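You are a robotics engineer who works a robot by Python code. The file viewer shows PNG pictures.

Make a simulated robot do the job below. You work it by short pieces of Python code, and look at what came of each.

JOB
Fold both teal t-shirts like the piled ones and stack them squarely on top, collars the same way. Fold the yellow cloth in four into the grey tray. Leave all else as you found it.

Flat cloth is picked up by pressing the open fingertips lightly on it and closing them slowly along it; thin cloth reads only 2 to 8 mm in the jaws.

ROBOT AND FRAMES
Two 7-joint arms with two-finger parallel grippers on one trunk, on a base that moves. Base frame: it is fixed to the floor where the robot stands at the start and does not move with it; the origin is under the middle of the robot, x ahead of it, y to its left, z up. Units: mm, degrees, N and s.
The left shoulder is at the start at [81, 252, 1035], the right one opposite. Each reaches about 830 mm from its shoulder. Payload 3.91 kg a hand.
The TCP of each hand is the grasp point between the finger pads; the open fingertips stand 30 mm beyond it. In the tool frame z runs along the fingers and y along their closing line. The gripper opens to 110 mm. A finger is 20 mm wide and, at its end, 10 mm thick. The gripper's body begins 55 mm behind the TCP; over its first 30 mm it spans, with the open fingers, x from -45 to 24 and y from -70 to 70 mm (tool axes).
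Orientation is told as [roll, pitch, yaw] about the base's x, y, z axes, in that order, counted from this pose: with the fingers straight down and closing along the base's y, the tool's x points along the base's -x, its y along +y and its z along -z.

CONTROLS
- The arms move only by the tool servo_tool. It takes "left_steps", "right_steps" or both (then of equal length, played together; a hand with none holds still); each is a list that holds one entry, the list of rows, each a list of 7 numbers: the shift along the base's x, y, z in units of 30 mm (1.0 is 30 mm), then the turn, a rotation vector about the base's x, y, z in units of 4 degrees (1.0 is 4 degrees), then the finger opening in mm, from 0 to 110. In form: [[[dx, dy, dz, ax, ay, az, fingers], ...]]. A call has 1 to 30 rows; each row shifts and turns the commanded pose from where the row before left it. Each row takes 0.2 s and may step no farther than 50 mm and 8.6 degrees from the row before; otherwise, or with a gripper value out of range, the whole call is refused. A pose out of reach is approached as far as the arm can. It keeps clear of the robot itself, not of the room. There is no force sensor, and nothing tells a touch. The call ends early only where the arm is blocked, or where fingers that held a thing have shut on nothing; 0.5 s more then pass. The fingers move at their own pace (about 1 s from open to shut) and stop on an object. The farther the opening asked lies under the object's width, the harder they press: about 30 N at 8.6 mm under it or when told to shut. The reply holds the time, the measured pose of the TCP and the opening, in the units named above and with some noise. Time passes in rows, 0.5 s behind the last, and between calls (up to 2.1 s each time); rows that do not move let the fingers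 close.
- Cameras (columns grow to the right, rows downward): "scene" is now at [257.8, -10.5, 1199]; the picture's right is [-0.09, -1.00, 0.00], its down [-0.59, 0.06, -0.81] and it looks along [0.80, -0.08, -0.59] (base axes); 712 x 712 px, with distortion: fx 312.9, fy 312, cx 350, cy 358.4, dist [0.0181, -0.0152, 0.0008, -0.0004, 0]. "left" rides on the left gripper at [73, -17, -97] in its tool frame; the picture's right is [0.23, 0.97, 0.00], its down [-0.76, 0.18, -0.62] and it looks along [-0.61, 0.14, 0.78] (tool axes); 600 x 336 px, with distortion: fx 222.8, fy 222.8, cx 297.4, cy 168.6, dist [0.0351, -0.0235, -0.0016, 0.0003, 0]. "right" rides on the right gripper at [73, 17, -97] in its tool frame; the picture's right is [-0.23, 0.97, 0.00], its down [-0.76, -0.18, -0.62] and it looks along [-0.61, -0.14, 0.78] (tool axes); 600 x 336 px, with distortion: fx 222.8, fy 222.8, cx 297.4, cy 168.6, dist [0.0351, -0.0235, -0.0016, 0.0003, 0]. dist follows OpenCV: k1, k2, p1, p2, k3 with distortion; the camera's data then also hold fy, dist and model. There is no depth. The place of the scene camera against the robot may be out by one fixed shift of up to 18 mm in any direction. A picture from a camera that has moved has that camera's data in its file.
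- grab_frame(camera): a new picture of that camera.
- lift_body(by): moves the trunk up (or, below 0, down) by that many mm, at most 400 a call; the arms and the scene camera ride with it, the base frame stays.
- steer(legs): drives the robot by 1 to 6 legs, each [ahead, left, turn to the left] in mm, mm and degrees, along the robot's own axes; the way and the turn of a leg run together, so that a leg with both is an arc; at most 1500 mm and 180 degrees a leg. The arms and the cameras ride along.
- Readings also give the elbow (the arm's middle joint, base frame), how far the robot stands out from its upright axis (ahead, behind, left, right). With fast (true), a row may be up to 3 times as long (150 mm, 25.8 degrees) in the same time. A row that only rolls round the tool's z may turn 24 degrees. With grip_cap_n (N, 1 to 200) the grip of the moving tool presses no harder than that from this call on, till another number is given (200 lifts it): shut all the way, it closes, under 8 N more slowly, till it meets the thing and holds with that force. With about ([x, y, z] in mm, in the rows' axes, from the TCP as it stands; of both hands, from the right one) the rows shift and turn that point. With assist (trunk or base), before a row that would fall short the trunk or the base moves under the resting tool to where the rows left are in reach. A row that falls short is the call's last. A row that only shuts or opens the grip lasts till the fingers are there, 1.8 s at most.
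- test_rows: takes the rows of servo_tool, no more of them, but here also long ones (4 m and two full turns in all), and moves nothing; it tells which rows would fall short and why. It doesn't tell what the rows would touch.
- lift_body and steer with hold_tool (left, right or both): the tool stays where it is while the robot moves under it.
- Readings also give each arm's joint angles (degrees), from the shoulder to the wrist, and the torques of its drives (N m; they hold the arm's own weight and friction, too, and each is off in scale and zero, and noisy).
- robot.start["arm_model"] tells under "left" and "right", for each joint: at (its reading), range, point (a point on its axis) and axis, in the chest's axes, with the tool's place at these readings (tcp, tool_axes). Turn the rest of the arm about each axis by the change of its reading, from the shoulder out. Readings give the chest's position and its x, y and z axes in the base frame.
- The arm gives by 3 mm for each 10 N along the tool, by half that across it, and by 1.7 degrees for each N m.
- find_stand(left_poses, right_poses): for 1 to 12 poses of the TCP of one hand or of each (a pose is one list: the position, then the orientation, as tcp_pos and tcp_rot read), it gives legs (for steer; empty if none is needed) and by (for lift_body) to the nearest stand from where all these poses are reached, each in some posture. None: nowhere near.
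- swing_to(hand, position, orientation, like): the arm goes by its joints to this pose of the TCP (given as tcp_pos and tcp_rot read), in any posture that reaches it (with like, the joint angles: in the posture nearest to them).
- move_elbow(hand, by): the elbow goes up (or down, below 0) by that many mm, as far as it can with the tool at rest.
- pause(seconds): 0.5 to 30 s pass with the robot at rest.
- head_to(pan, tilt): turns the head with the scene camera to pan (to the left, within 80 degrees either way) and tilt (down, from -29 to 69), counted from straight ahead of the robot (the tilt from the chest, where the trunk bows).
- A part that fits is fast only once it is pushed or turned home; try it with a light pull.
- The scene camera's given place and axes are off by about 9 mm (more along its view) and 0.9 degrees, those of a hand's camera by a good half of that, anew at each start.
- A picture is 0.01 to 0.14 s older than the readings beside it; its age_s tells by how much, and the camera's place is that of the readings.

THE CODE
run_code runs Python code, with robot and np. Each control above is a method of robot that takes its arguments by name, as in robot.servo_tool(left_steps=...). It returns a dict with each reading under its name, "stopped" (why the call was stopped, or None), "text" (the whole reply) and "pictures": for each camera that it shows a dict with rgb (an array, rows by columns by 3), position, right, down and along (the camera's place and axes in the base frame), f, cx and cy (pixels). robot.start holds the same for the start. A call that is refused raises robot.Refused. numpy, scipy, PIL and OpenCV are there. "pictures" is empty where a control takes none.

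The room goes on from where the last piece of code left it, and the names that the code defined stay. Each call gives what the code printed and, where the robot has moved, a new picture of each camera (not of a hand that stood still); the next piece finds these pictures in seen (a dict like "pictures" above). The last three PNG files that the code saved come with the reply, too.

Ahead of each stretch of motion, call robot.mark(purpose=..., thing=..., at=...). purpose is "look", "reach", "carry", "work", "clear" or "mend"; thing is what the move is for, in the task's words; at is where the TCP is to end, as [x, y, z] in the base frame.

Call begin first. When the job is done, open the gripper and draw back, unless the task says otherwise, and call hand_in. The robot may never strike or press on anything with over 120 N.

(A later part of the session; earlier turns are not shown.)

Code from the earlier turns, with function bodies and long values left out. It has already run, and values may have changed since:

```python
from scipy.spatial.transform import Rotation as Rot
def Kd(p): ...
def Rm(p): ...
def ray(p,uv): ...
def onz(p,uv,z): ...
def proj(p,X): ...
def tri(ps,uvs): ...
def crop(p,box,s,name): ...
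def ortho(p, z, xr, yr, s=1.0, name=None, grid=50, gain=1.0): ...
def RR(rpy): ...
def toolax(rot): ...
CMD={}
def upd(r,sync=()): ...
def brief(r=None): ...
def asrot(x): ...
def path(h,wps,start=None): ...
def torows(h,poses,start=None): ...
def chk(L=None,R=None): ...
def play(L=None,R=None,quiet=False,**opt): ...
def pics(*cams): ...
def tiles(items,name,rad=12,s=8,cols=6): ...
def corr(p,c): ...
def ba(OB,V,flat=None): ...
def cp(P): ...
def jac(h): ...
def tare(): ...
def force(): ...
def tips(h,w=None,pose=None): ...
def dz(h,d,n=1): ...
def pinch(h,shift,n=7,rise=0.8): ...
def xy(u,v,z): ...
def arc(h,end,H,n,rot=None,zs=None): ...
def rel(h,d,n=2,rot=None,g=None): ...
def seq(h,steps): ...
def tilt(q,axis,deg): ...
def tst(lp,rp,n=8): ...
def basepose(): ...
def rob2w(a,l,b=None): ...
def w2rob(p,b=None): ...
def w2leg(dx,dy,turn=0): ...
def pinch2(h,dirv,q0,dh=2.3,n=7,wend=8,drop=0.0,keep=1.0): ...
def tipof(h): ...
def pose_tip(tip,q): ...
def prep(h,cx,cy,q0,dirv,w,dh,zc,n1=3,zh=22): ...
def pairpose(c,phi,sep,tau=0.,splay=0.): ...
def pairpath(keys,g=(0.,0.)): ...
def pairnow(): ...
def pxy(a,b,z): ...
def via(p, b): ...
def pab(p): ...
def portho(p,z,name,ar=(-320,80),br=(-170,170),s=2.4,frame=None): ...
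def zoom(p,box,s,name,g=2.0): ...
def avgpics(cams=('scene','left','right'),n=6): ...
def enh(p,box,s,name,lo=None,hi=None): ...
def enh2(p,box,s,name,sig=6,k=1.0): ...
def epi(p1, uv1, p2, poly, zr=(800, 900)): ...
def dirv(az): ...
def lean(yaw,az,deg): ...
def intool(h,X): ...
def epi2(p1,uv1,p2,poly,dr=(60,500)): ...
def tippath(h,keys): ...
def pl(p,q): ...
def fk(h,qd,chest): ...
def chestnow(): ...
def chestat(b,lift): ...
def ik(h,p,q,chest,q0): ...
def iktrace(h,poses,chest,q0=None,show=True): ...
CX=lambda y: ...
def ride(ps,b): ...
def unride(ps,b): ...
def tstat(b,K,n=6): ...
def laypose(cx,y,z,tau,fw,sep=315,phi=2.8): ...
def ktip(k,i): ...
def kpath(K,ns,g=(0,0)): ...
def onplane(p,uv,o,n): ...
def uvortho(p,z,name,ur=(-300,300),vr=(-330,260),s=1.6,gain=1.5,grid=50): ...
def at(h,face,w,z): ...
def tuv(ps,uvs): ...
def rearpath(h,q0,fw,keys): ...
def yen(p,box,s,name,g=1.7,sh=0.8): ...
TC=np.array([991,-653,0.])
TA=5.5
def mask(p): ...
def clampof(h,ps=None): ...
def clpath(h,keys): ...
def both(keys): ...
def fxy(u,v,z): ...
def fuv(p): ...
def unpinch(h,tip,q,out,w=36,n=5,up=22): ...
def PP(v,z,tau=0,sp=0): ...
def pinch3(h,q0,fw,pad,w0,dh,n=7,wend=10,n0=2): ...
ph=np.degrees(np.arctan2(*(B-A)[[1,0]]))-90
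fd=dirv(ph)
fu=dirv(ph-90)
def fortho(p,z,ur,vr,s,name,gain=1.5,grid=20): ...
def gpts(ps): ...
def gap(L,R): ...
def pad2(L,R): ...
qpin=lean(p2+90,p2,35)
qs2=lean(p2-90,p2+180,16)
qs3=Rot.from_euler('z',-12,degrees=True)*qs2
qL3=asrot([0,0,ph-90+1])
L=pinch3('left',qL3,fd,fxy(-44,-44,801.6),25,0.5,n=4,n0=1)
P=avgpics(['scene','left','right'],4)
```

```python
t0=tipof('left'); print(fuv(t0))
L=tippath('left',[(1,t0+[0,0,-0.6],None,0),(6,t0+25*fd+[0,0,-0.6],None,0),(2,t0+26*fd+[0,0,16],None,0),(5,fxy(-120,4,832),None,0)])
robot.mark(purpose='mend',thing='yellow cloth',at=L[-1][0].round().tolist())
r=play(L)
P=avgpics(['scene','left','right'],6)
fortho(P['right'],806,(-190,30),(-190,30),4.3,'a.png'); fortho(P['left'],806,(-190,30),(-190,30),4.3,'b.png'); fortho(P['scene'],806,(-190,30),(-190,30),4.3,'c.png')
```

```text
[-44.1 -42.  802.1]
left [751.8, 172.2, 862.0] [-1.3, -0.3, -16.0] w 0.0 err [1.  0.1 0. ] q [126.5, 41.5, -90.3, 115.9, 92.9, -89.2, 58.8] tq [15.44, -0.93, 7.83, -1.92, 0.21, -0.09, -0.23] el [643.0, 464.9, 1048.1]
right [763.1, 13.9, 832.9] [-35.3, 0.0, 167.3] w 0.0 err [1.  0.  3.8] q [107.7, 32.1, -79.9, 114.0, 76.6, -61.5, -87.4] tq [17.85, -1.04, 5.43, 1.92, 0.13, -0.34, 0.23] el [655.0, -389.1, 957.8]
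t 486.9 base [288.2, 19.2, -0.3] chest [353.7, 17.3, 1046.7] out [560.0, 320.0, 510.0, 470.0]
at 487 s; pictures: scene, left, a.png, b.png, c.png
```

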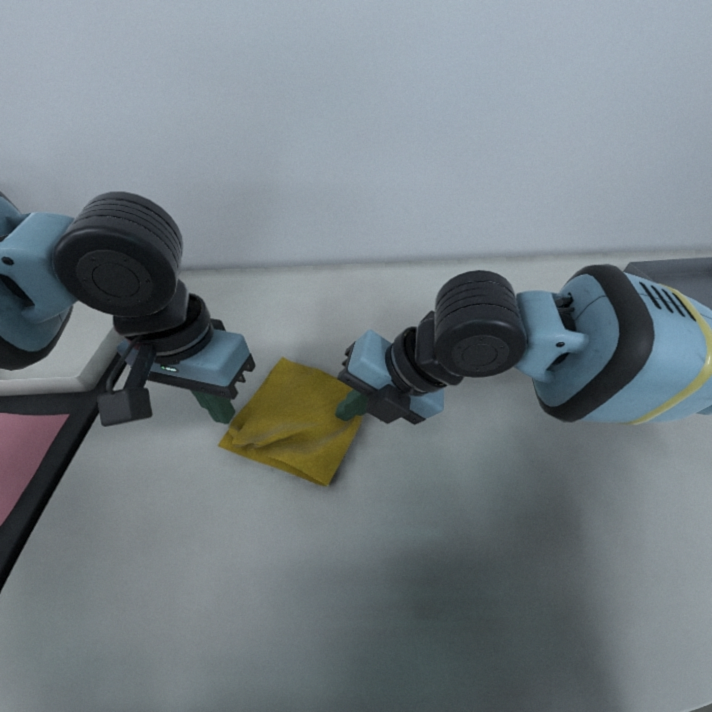

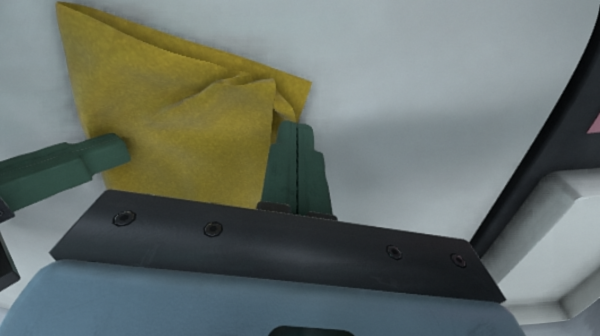

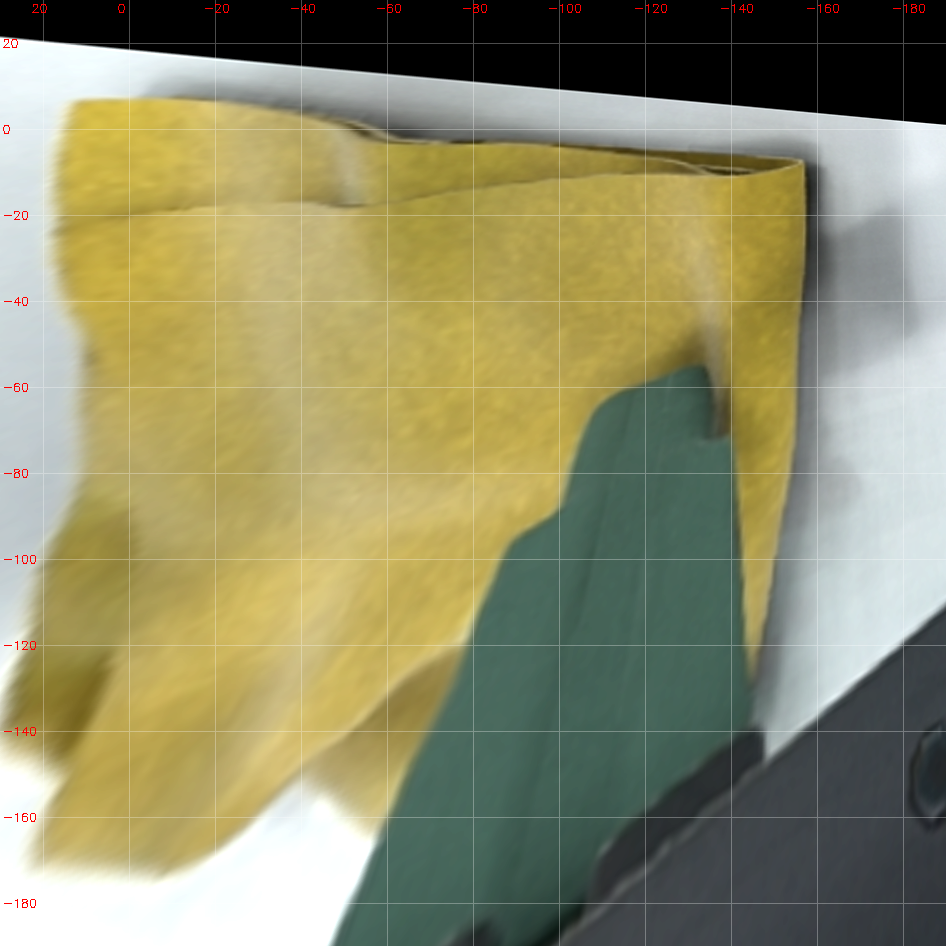

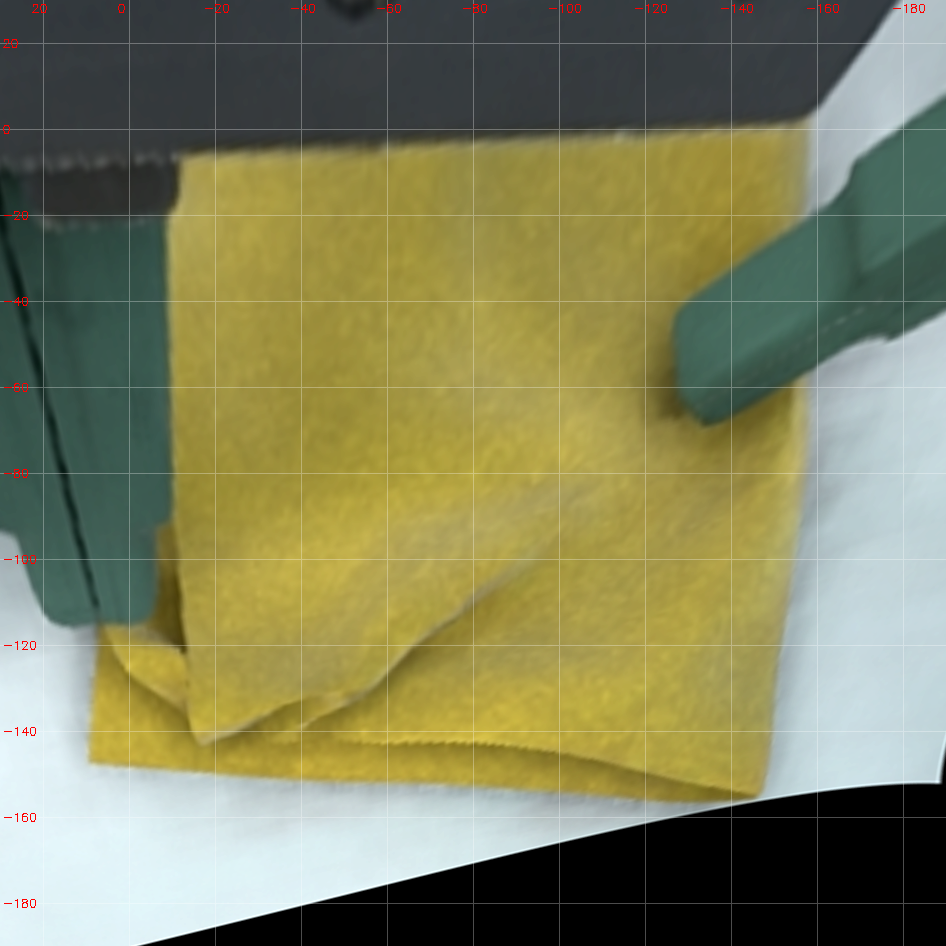

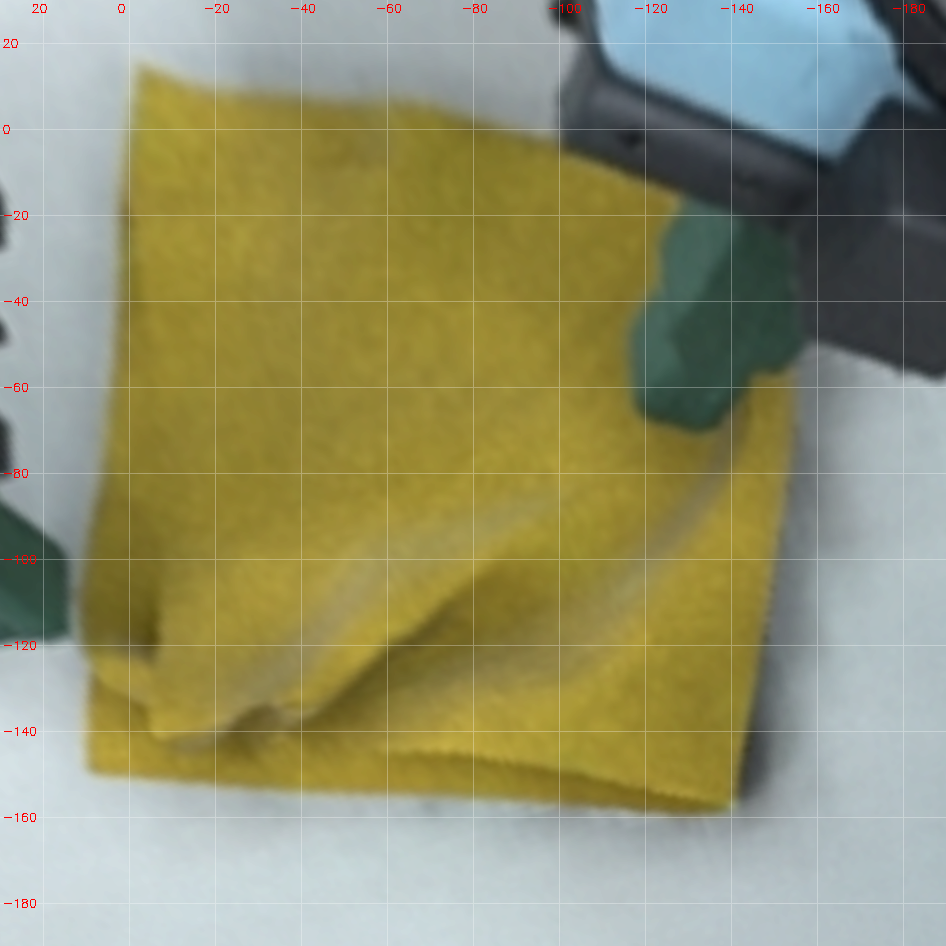

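```python
qLp=lean(ph-90,ph-90,10)
qRd=tilt(lean(ph+90,ph+90,18),fu,12); print(toolax(qRd)[:,2]@fu,toolax(qRd)[:,2]@fd)
L=tippath('left',[(4,fxy(-107,1,820),qLp,0),(3,fxy(-106,0.5,801),qLp,0)])
R=tippath('right',[(2,fxy(-62,-128,826),qpin,0),(5,fxy(-22,-85,846),tilt(lean(ph+92,ph+90,14),fu,22),0),(4,fxy(-35,-30,830),qRd,0),(3,fxy(-36,-30,806),qRd,0)])
qRe=Rot.from_euler('z',-10,degrees=True)*qRd
R2=R+[(pose_tip(fxy(-10,-30,806),qRe),qRe,0.)]
L,R=pad2(L,R); print(gap(L,R)); chk(*pad2(L,R2)); print(gpts(R[-1])[:,2].min(),gpts(L[-1])[:,2].min())
```

```text
-0.30901699437494734 0.1977357683661733
[56, 54, 46, 35, 26, 32, 40, 39, 35, 31, 30, 29, 27, 25]
left 15 max step 7.5 max turn 2.56
right 15 max step 24.9 max turn 10.0
every row is in reach
800.4824173938487 799.2635182233307
at 487 s; pictures: scene
```

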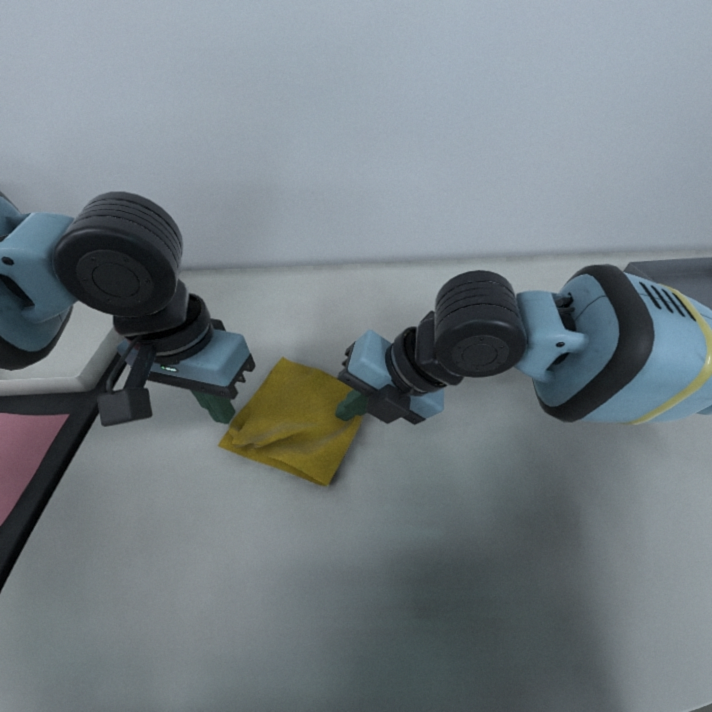

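```python
L=tippath('left',[(4,fxy(-107,1,820),qLp,0),(3,fxy(-106,0.5,800.3),qLp,0)]); L,R=pad2(L,R)
robot.mark(purpose='mend',thing='yellow cloth',at=R[-1][0].round().tolist())
r=play(L,R)
P=avgpics(['scene','left','right'],5)
yen(P['left'],(150,30,420,210),4.2,'b.png',g=1.6); yen(P['right'],(150,30,420,210),4.2,'a.png',g=1.6)
```

```text
left [759.3, 165.2, 833.1] [0.1, -10.2, -17.0] w 0.0 err [ 1.3 -0.3  3.3] q [123.0, 42.6, -92.3, 121.0, 79.0, -83.2, 62.6] tq [11.86, -0.61, 5.08, -0.76, -0.02, 0.25, -0.19] el [639.1, 469.9, 1031.9]
right [828.5, 106.1, 835.1] [-12.5, -17.9, 166.7] w 0.0 err [0.5 0.3 1.2] q [116.0, -1.4, -81.5, 60.4, 99.5, -86.4, -104.3] tq [24.12, -2.53, 6.55, 1.55, 0.16, 0.14, 0.19] el [697.9, -200.1, 997.0]
t 490.0 base [288.2, 19.2, -0.3] chest [352.9, 17.2, 1047.9] out [660.0, 320.0, 520.0, 310.0]
at 490 s; pictures: scene, right, left, b.png, a.png
```

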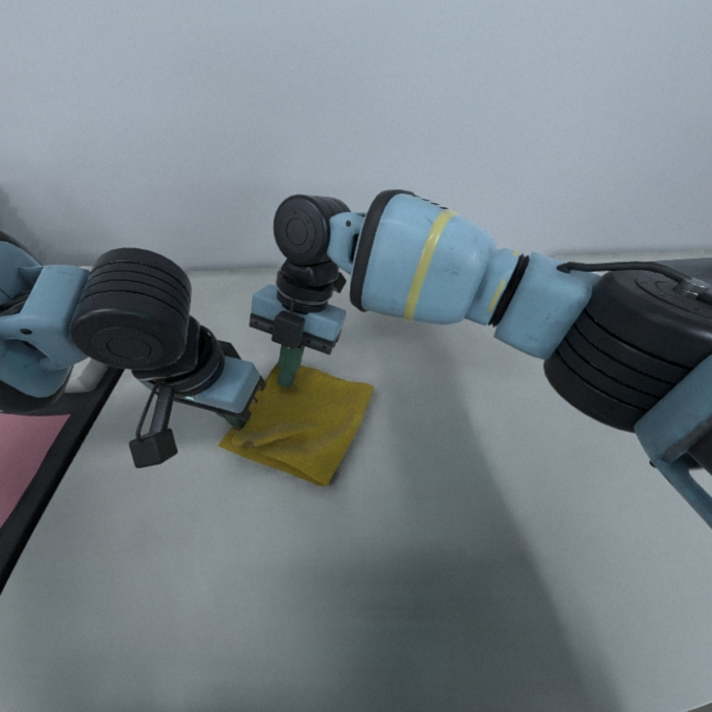

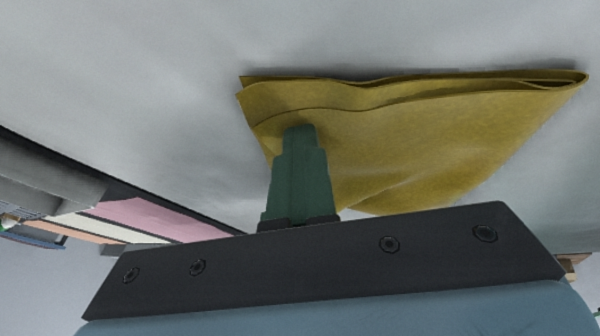

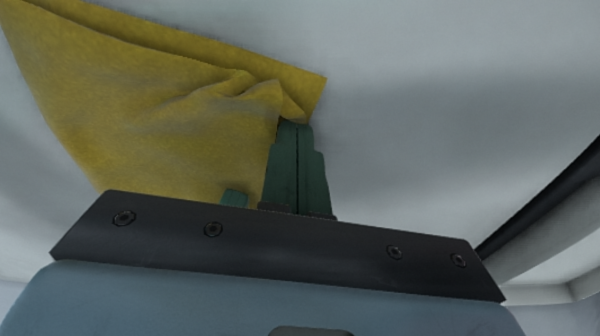

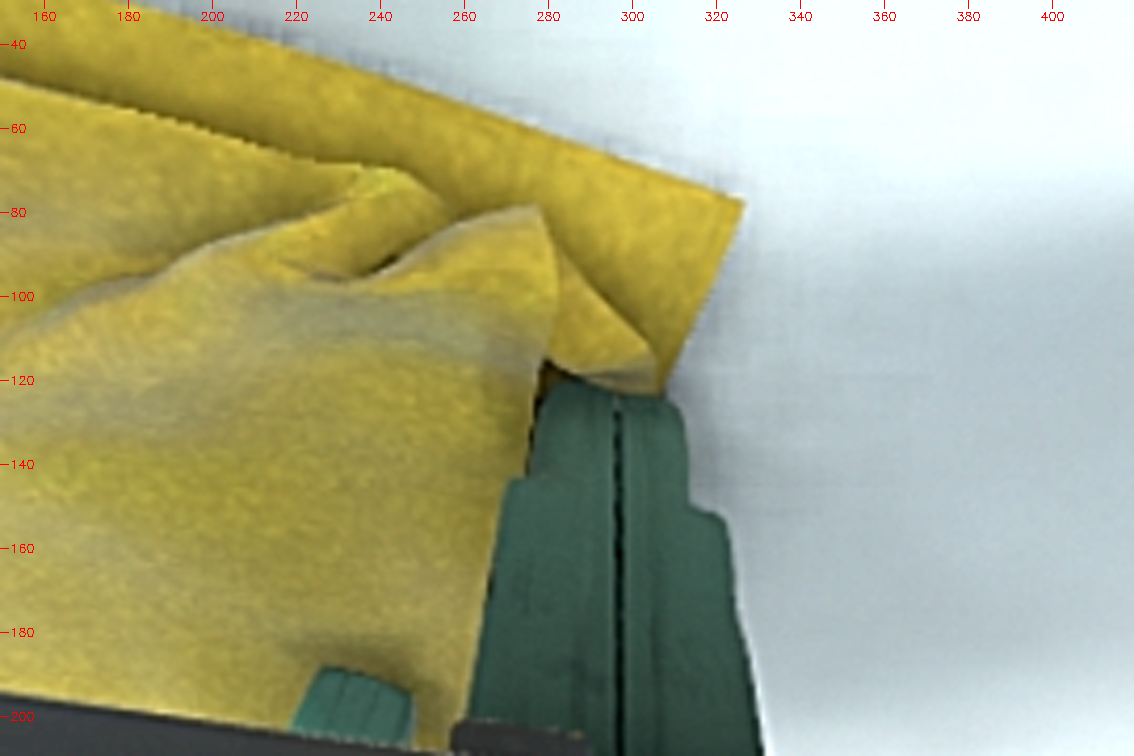

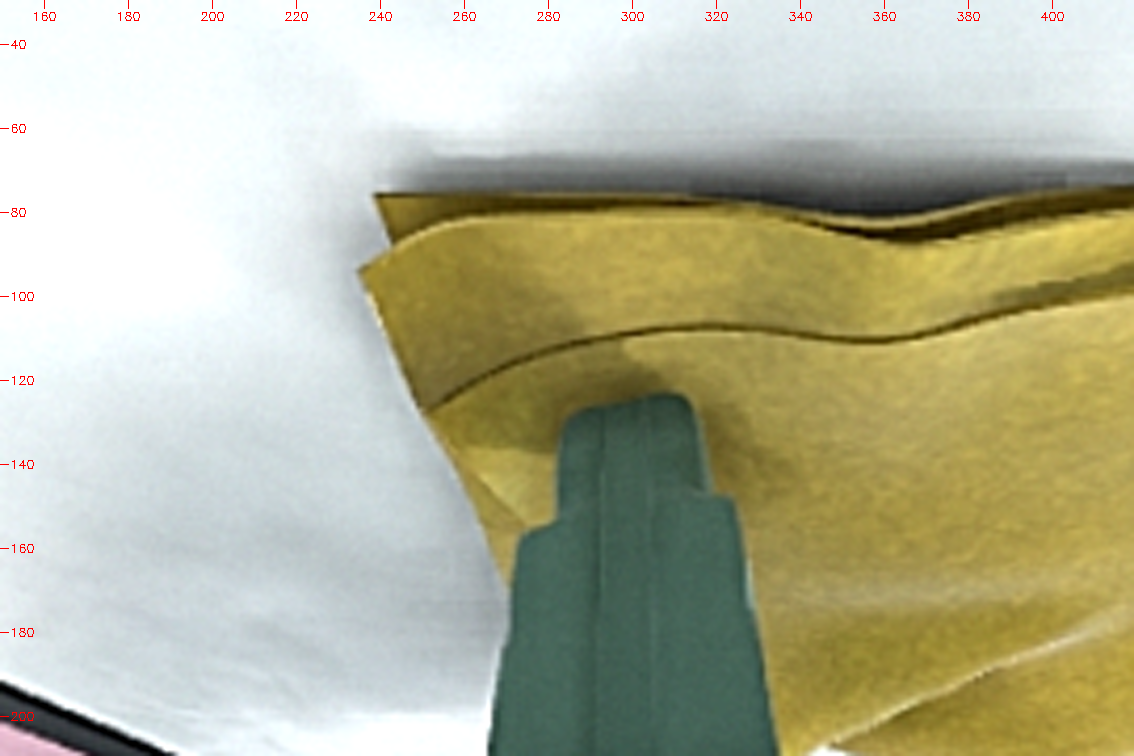

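```python
R=tippath('right',[(1,fxy(-36,-30,805.2),qRd,0),(8,fxy(-10,-31,805.2),qRe,0)])
robot.mark(purpose='mend',thing='yellow cloth',at=R[-1][0].round().tolist())
r=play(None,R)
P=avgpics(['scene','left','right'],5)
yen(P['left'],(100,10,400,210),3.8,'b.png',g=1.6); yen(P['right'],(190,30,600,230),2.8,'a.png',g=1.6); fortho(P['scene'],806,(-190,30),(-190,30),4.3,'c.png')
```

```text
left [759.5, 165.0, 833.1] [0.0, -10.3, -17.0] w 0.0 err [ 1.5 -0.5  3.3] q [123.0, 42.6, -92.3, 121.0, 79.0, -83.1, 62.6] tq [11.83, -0.4, 5.29, -0.83, 0.22, -0.07, -0.29] el [639.1, 469.9, 1031.9]
right [850.3, 96.7, 835.4] [-12.4, -17.6, 156.7] w 0.0 err [-0.7  0.7  2.3] q [117.0, 0.2, -82.5, 59.6, 99.5, -83.0, -97.2] tq [24.06, -0.79, 5.81, 0.93, -0.39, 0.17, 0.21] el [700.0, -209.0, 1001.0]
t 492.0 base [288.2, 19.2, -0.3] chest [352.8, 17.3, 1047.4] out [670.0, 320.0, 520.0, 310.0]
at 492 s; pictures: scene, right, b.png, a.png, c.png
```

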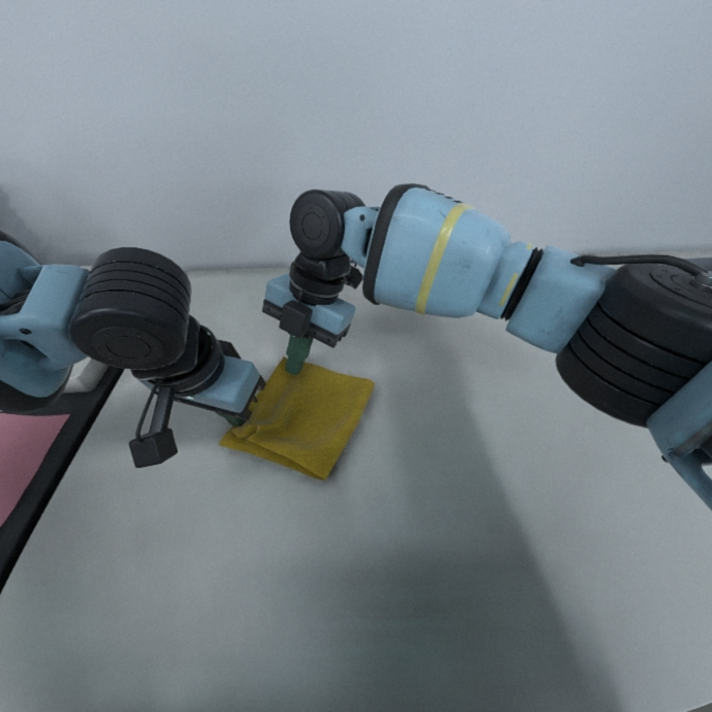

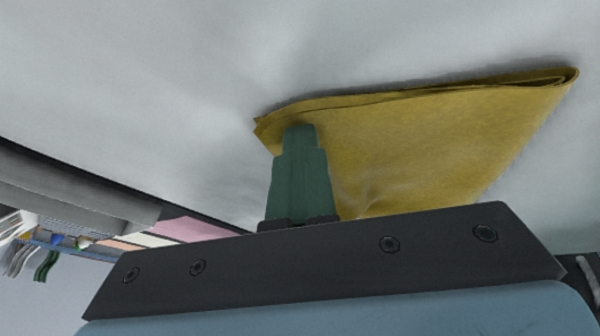

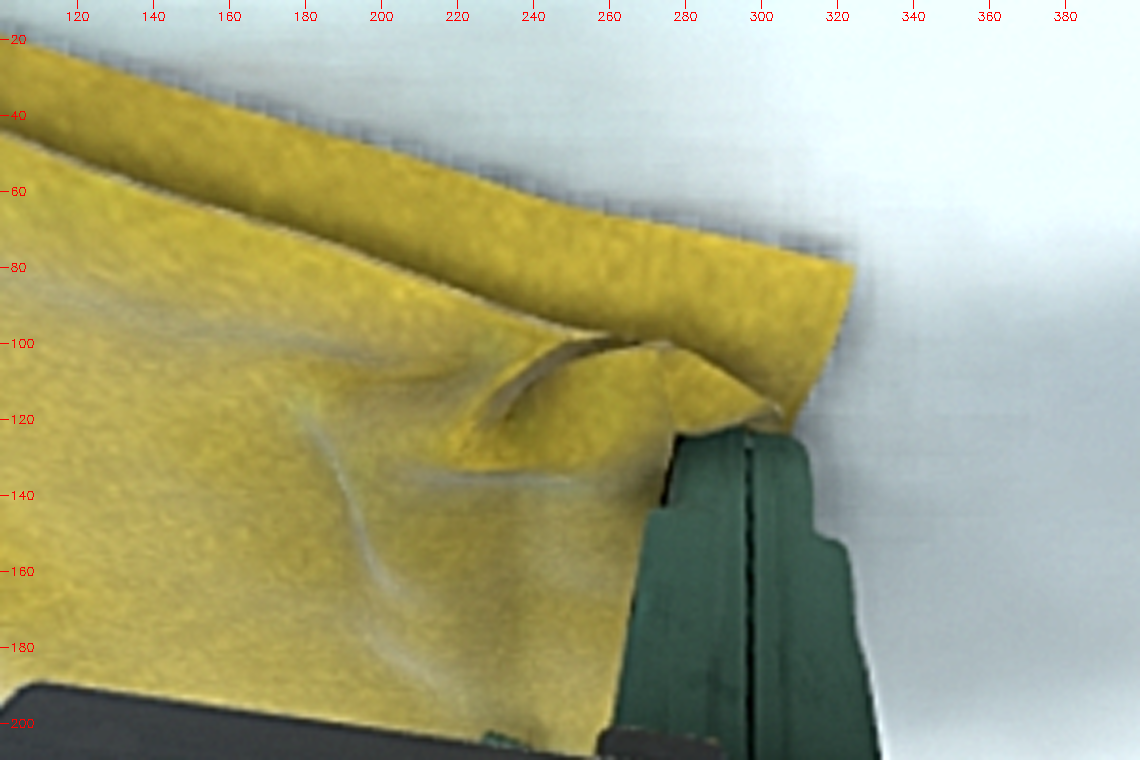

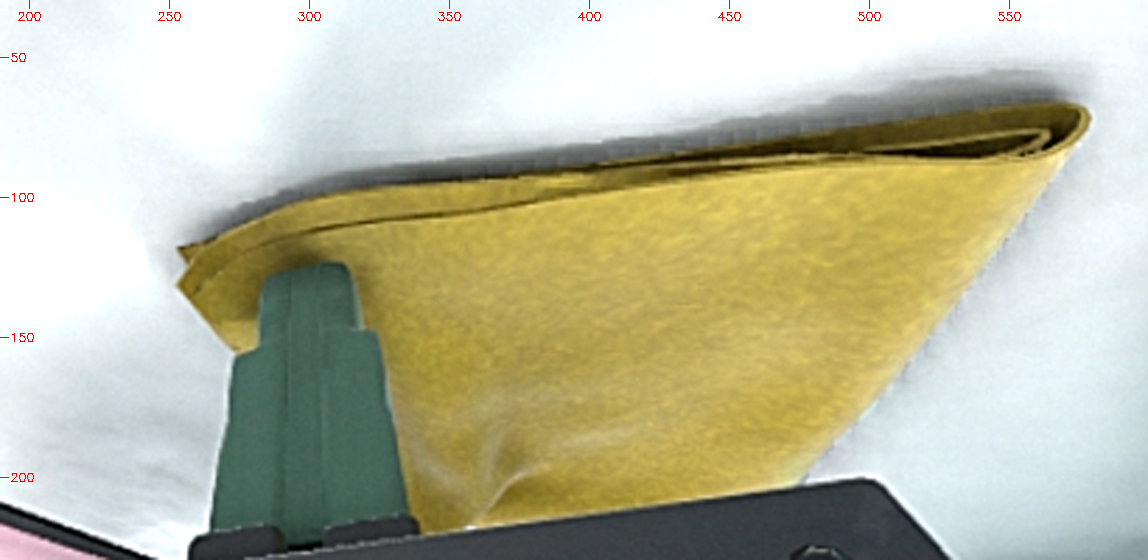

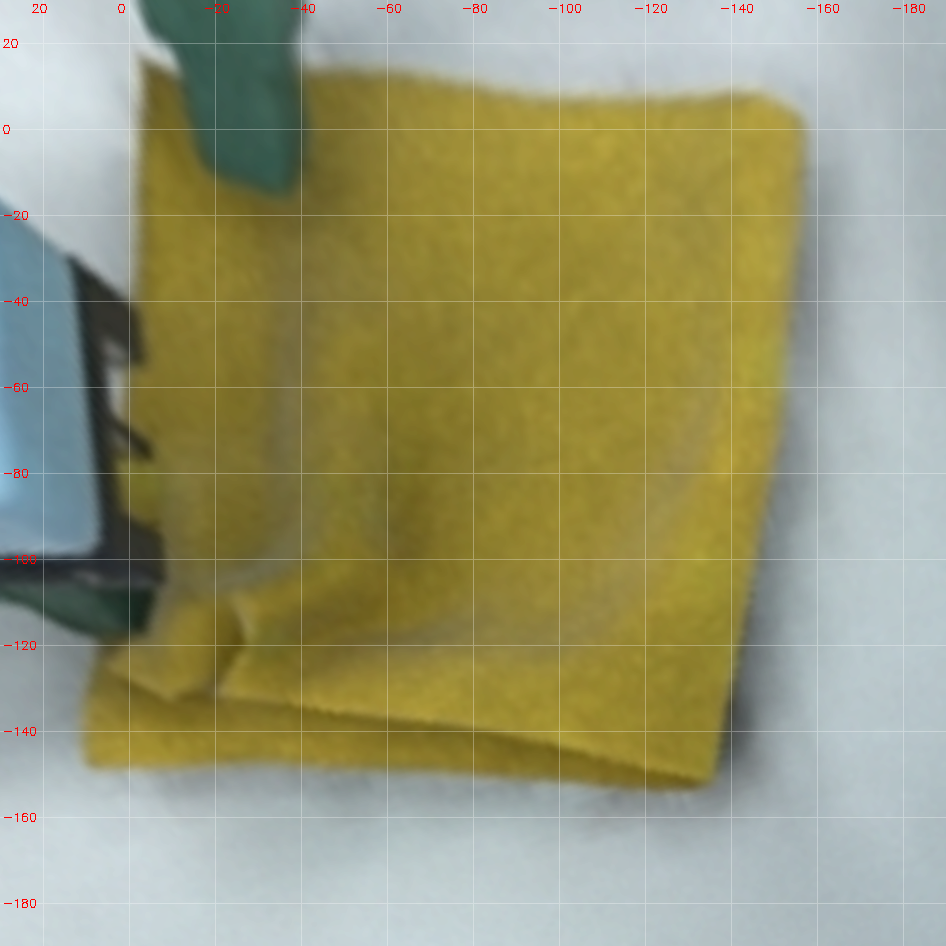

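```python
p2=ph-8; qL2=asrot([0,0,p2-90]); qR2=asrot([0,0,p2+90])
R=tippath('right',[(3,fxy(-10,-33,830),qRe,6),(8,fxy(-23,-139,838),qR2,38)])
L=tippath('left',[(3,fxy(-110,3,832),qLp,6),(3,fxy(-128,-40,848),lean(p2-90,p2-90,6),22),(5,fxy(-134,-123,838),qL2,38)])
g_=gap(L,R); print(g_); chk(L,R)
if min(g_)>=18:
    robot.mark(purpose='reach',thing='yellow cloth',at=R[-1][0].round().tolist())
    r=play(L,R)
    P=avgpics(['scene','left','right'],6)
    fortho(P['right'],807,(-190,30),(-190,30),4.3,'a.png'); fortho(P['left'],807,(-190,30),(-190,30),4.3,'b.png')
```

```text
[44, 45, 47, 50, 54, 54, 49, 44, 38, 29, 16]
left 11 max step 19.5 max turn 3.0
right 11 max step 21.0 max turn 2.68
every row is in reach
at 492 s; pictures: scene
```

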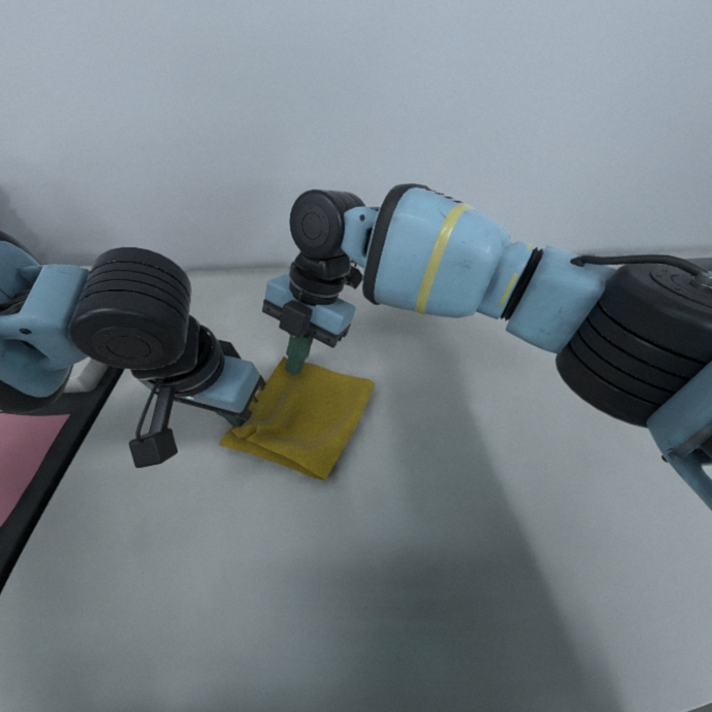

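```python
robot.mark(purpose='reach',thing='yellow cloth',at=R[-1][0].round().tolist())
r=play(L,R)
P=avgpics(['scene','left','right'],6)
fortho(P['right'],807,(-190,30),(-190,30),4.3,'a.png'); fortho(P['left'],807,(-190,30),(-190,30),4.3,'b.png')
```

```text
left [701.2, 53.6, 867.2] [0.0, -0.3, -25.0] w 38.2 err [ 1.4 -0.5 -0.8] q [127.2, 21.9, -89.9, 115.6, 93.2, -89.7, 69.1] tq [16.38, 0.47, 8.12, -0.6, -0.05, -0.08, -0.22] el [691.9, 363.0, 1055.8]
right [801.5, 6.5, 868.7] [-0.2, -0.1, 154.6] w 38.0 err [0.3 0.3 0.7] q [125.9, 13.4, -89.0, 89.8, 92.1, -91.3, -78.6] tq [23.05, -1.64, 8.26, -0.09, 0.13, -0.02, 0.17] el [698.9, -284.8, 1050.0]
t 495.3 base [288.2, 19.2, -0.3] chest [353.8, 17.4, 1047.8] out [600.0, 320.0, 400.0, 360.0]
at 495 s; pictures: scene, right, left, a.png, b.png
```

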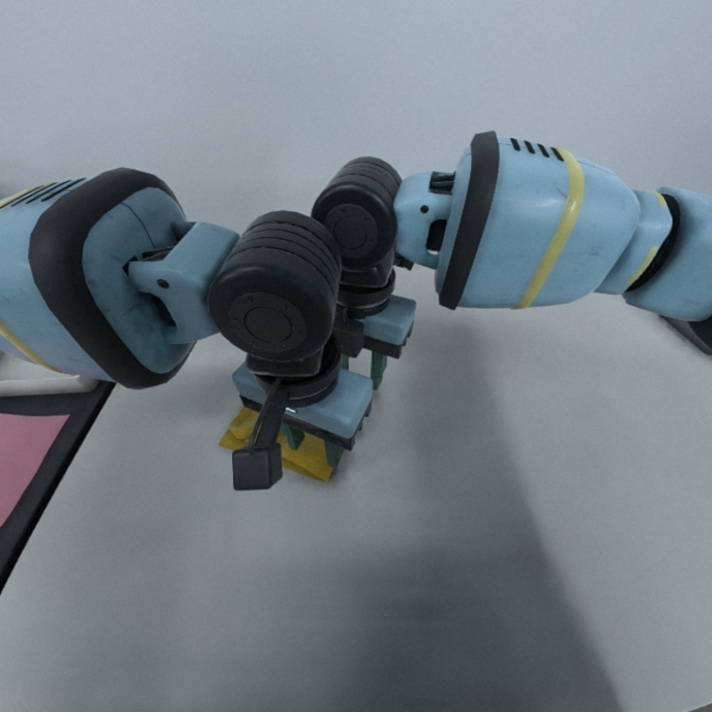

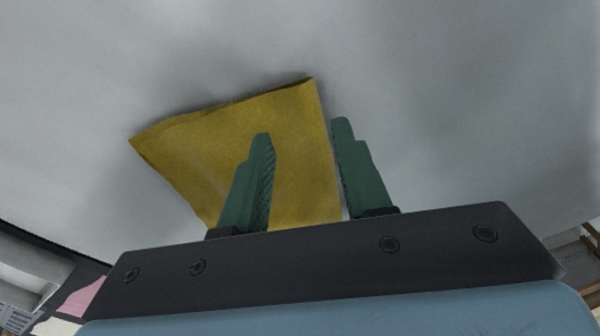

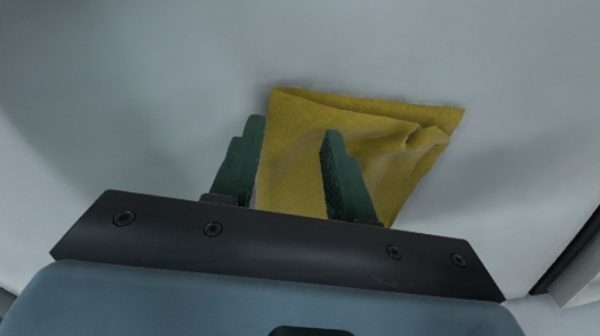

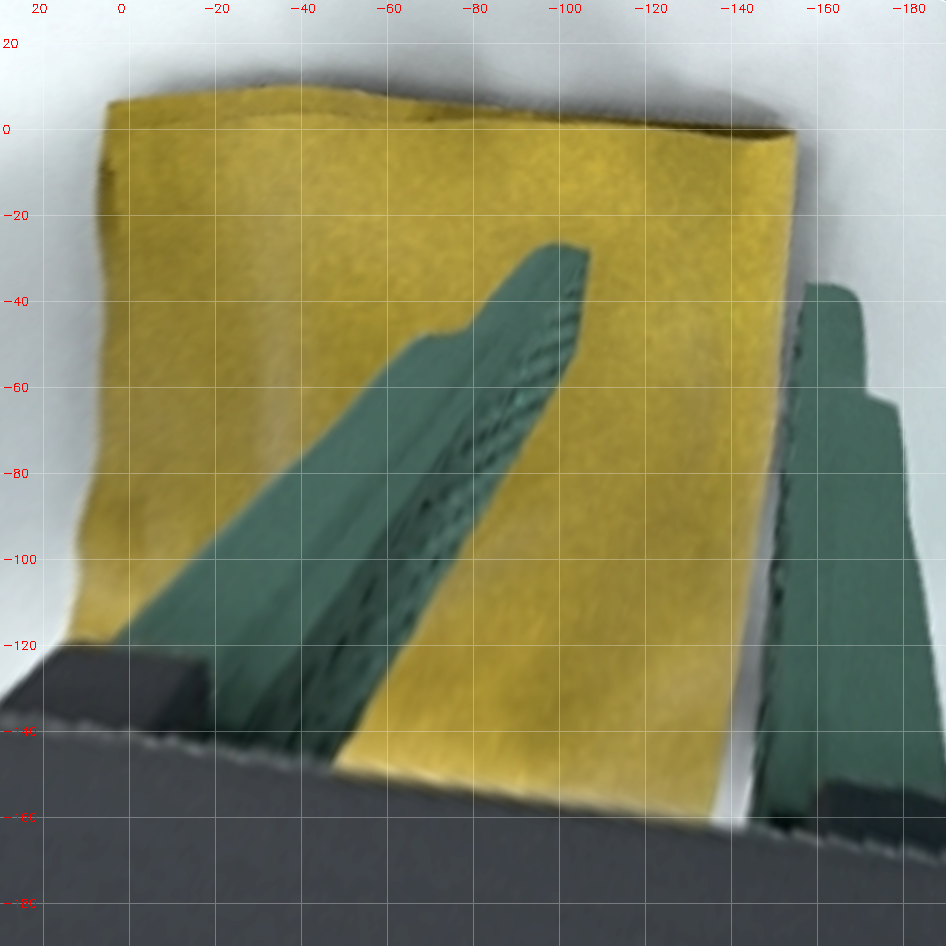

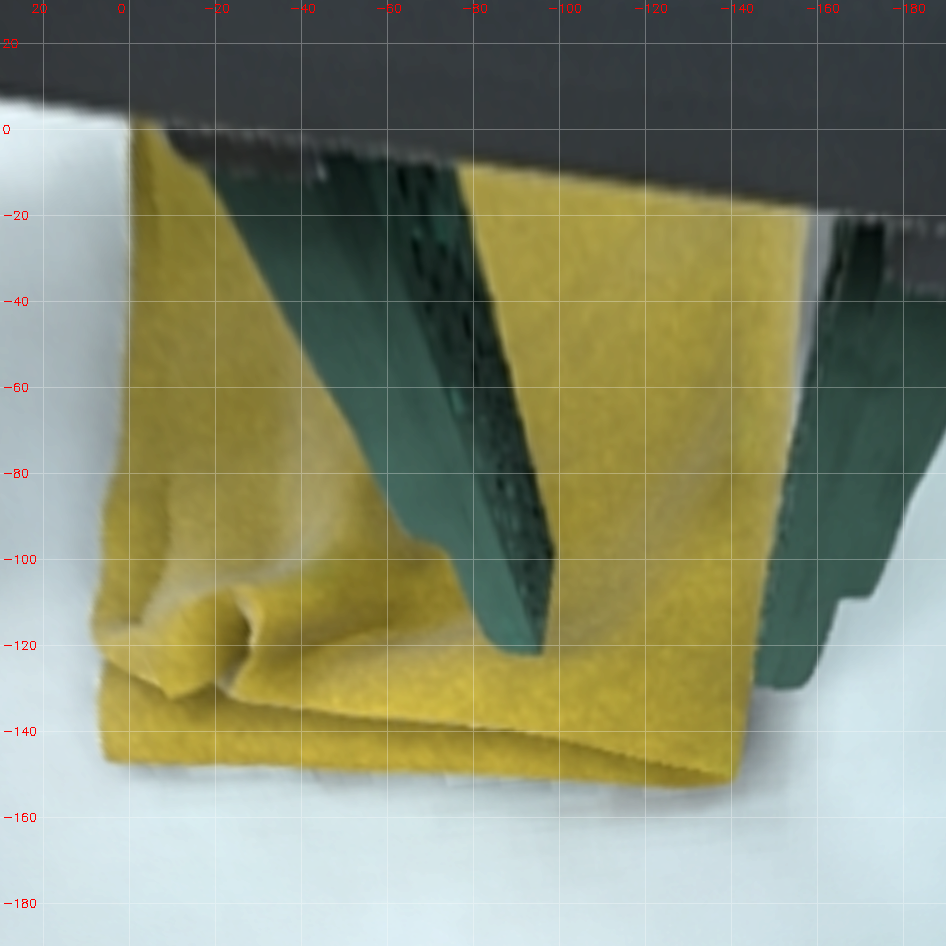

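```python
print(TC,TA)
ta=dirv(5.5); tb=dirv(95.5)
def txy(a,b,z): return np.array([TC[0],TC[1],0.])+a*ta+b*tb+[0,0,z]
def tab(p): d=np.array(p,float)-[TC[0],TC[1],0]; return np.round([d@ta,d@tb,p[2]],1)
for stand in[(312,-316,-22),(312,-316,-26),(312,-316,-30)]:
    K=[pairpose(txy(a,0,z),95.5,111,tau) for a,z,tau in[(-60,1015,30),(66,945,48),(10,880,30),(-42,812,12),(-60,808,10)]]
    print(stand); tstat(stand,K)
```

```text
[ 991. -653.    0.] 5.5
(312, -316, -22)
left hand would fall short: row 6, 7, 8, 9, 10, 11, 12, 13, 14, 15, 16, 17, 18, 19, 20, 21, 22, 23, 24, 25, 26, 27, 28, 29, 30 (row 6: the arm would meet the robot's body; short by 25.0 mm and 4.0 degrees; no clear posture reaches the last pose from here; it does with the base 0.0 mm ahead and -100.0 to the left; it does with the tool turned by [-26.0, -14.0, -5.0] degrees about the base axes; with assist the robot looks for a place from which the rows are in reach)
(312, -316, -26)
right hand would fall short: row 22, 23, 24, 25, 26 (row 22: the arm is stretched; short by 6.0 mm and 2.0 degrees; another posture of the arm reaches the last pose; with assist the robot looks for a place from which the rows are in reach)
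(312, -316, -30)
right hand would fall short: row 11, 12, 13, 14, 15, 16, 17, 18, 19, 20, 21, 22, 23, 24, 25, 26, 27, 28, 29, 30 (row 11: the arm is stretched; short by 22.0 mm and 3.0 degrees; the last pose is in reach with the trunk moved by -150.0 mm; with assist the robot looks for a place from which the rows are in reach)
at 495 s; pictures: scene
```

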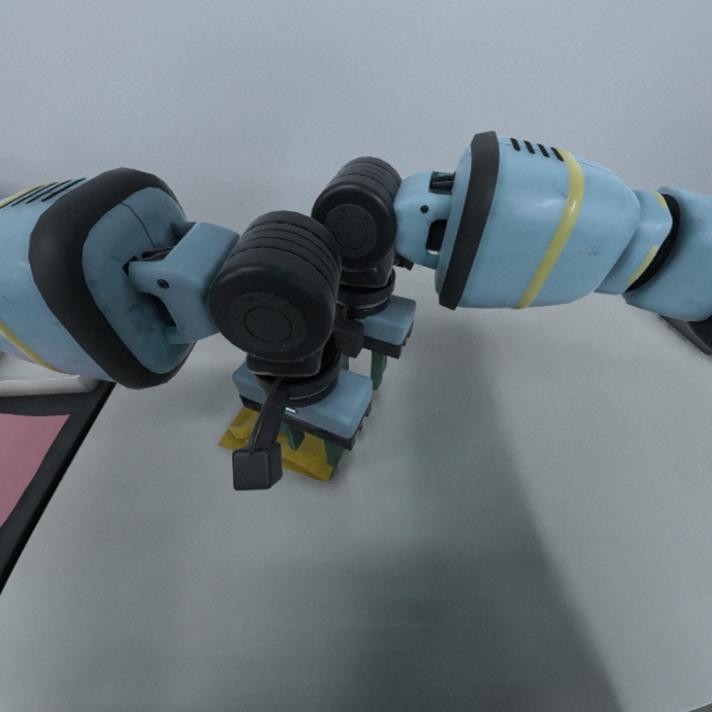

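```python
def tp(a,b,z,tau,sl=0,sr=0,sep=111,phi=95.5):
    c=txy(a,b,z); return [pairpose(c,phi,sep,tau,sl)[0],pairpose(c,phi,sep,tau,sr)[1]]
print(toolax(tp(0,0,900,0,10)[0][1])[:,2].round(2))
for stand in[(316,-319,-19),(316,-319,-22),(316,-319,-25)]:
  for sl in(5,11):
    K=[tp(a,6,z,tau,sl) for a,z,tau in[(-60,1015,32),(66,945,50),(10,880,32),(-42,810,12),(-58,806,10)]]
    print(stand,sl); tstat(stand,K)
```

```text
[ 0.02 -0.17 -0.98]
(316, -319, -19) 5
left hand would fall short: row 6 (row 6: the arm would meet the robot's body; short by 10.0 mm and 2.0 degrees; the last pose is in reach with the trunk moved by -100.0 mm; with assist the robot looks for a place from which the rows are in reach)
(316, -319, -19) 11
every row is in reach
(316, -319, -22) 5
every row is in reach
(316, -319, -22) 11
every row is in reach
(316, -319, -25) 5
every row is in reach
(316, -319, -25) 11
every row is in reach
at 495 s; pictures: scene
```

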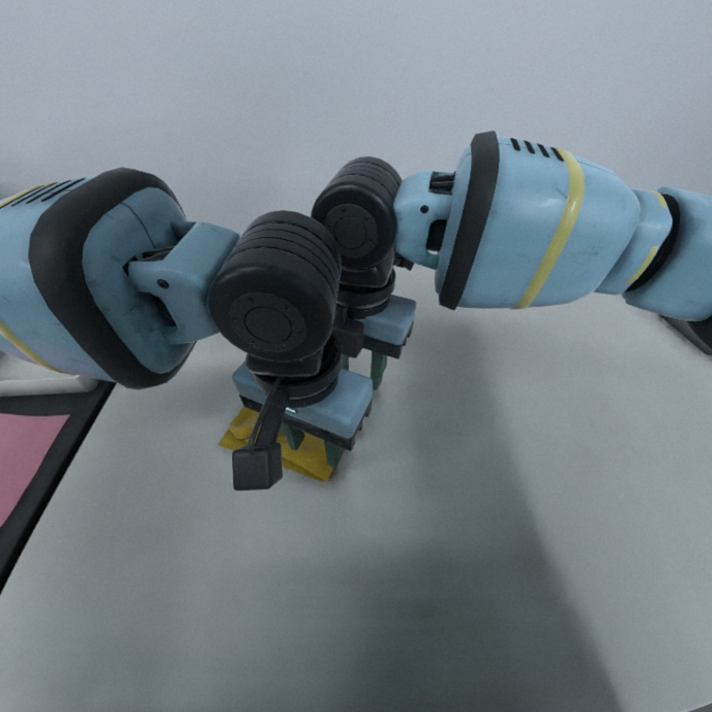

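```python
d2=dirv(p2); padR=fxy(-21,-120,801.2); padL=fxy(-132,-108,800.7); w0=40; dh=2.4; t0=-np.degrees(np.arcsin(dh/(w0+10)))
R=rearpath('right',qR2,-d2,[(2,padR+[0,0,18],t0,w0),(3,padR,t0,w0)]); L=rearpath('left',qL2,-d2,[(2,padL+[0,0,18],t0,w0),(3,padL,t0,w0)])
robot.mark(purpose='reach',thing='yellow cloth',at=R[-1][0].round().tolist())
r=play(L,R)
P=avgpics(['left','right'],3)
yen(P['left'],(200,50,400,200),5,'b.png',g=1.6); yen(P['right'],(200,50,400,200),5,'a.png',g=1.6)
```

```text
left [697.7, 48.1, 830.9] [2.6, -0.4, -25.1] w 41.2 err [ 0.6 -0.4  1.2] q [124.4, 19.4, -93.6, 115.1, 88.0, -89.0, 71.1] tq [15.06, -0.27, 7.47, -1.17, 0.05, -0.11, -0.18] el [697.1, 349.0, 1039.0]
right [800.0, 4.8, 832.5] [-2.7, -0.1, 154.6] w 41.0 err [0.4 0.5 2.3] q [121.9, 15.1, -90.2, 92.2, 87.8, -86.8, -77.9] tq [21.63, -1.23, 7.09, 1.09, 0.1, 0.11, 0.23] el [697.0, -294.9, 1026.1]
t 496.7 base [288.2, 19.2, -0.3] chest [353.3, 17.3, 1047.9] out [600.0, 320.0, 390.0, 370.0]
at 497 s; pictures: scene, right, left, b.png, a.png
```

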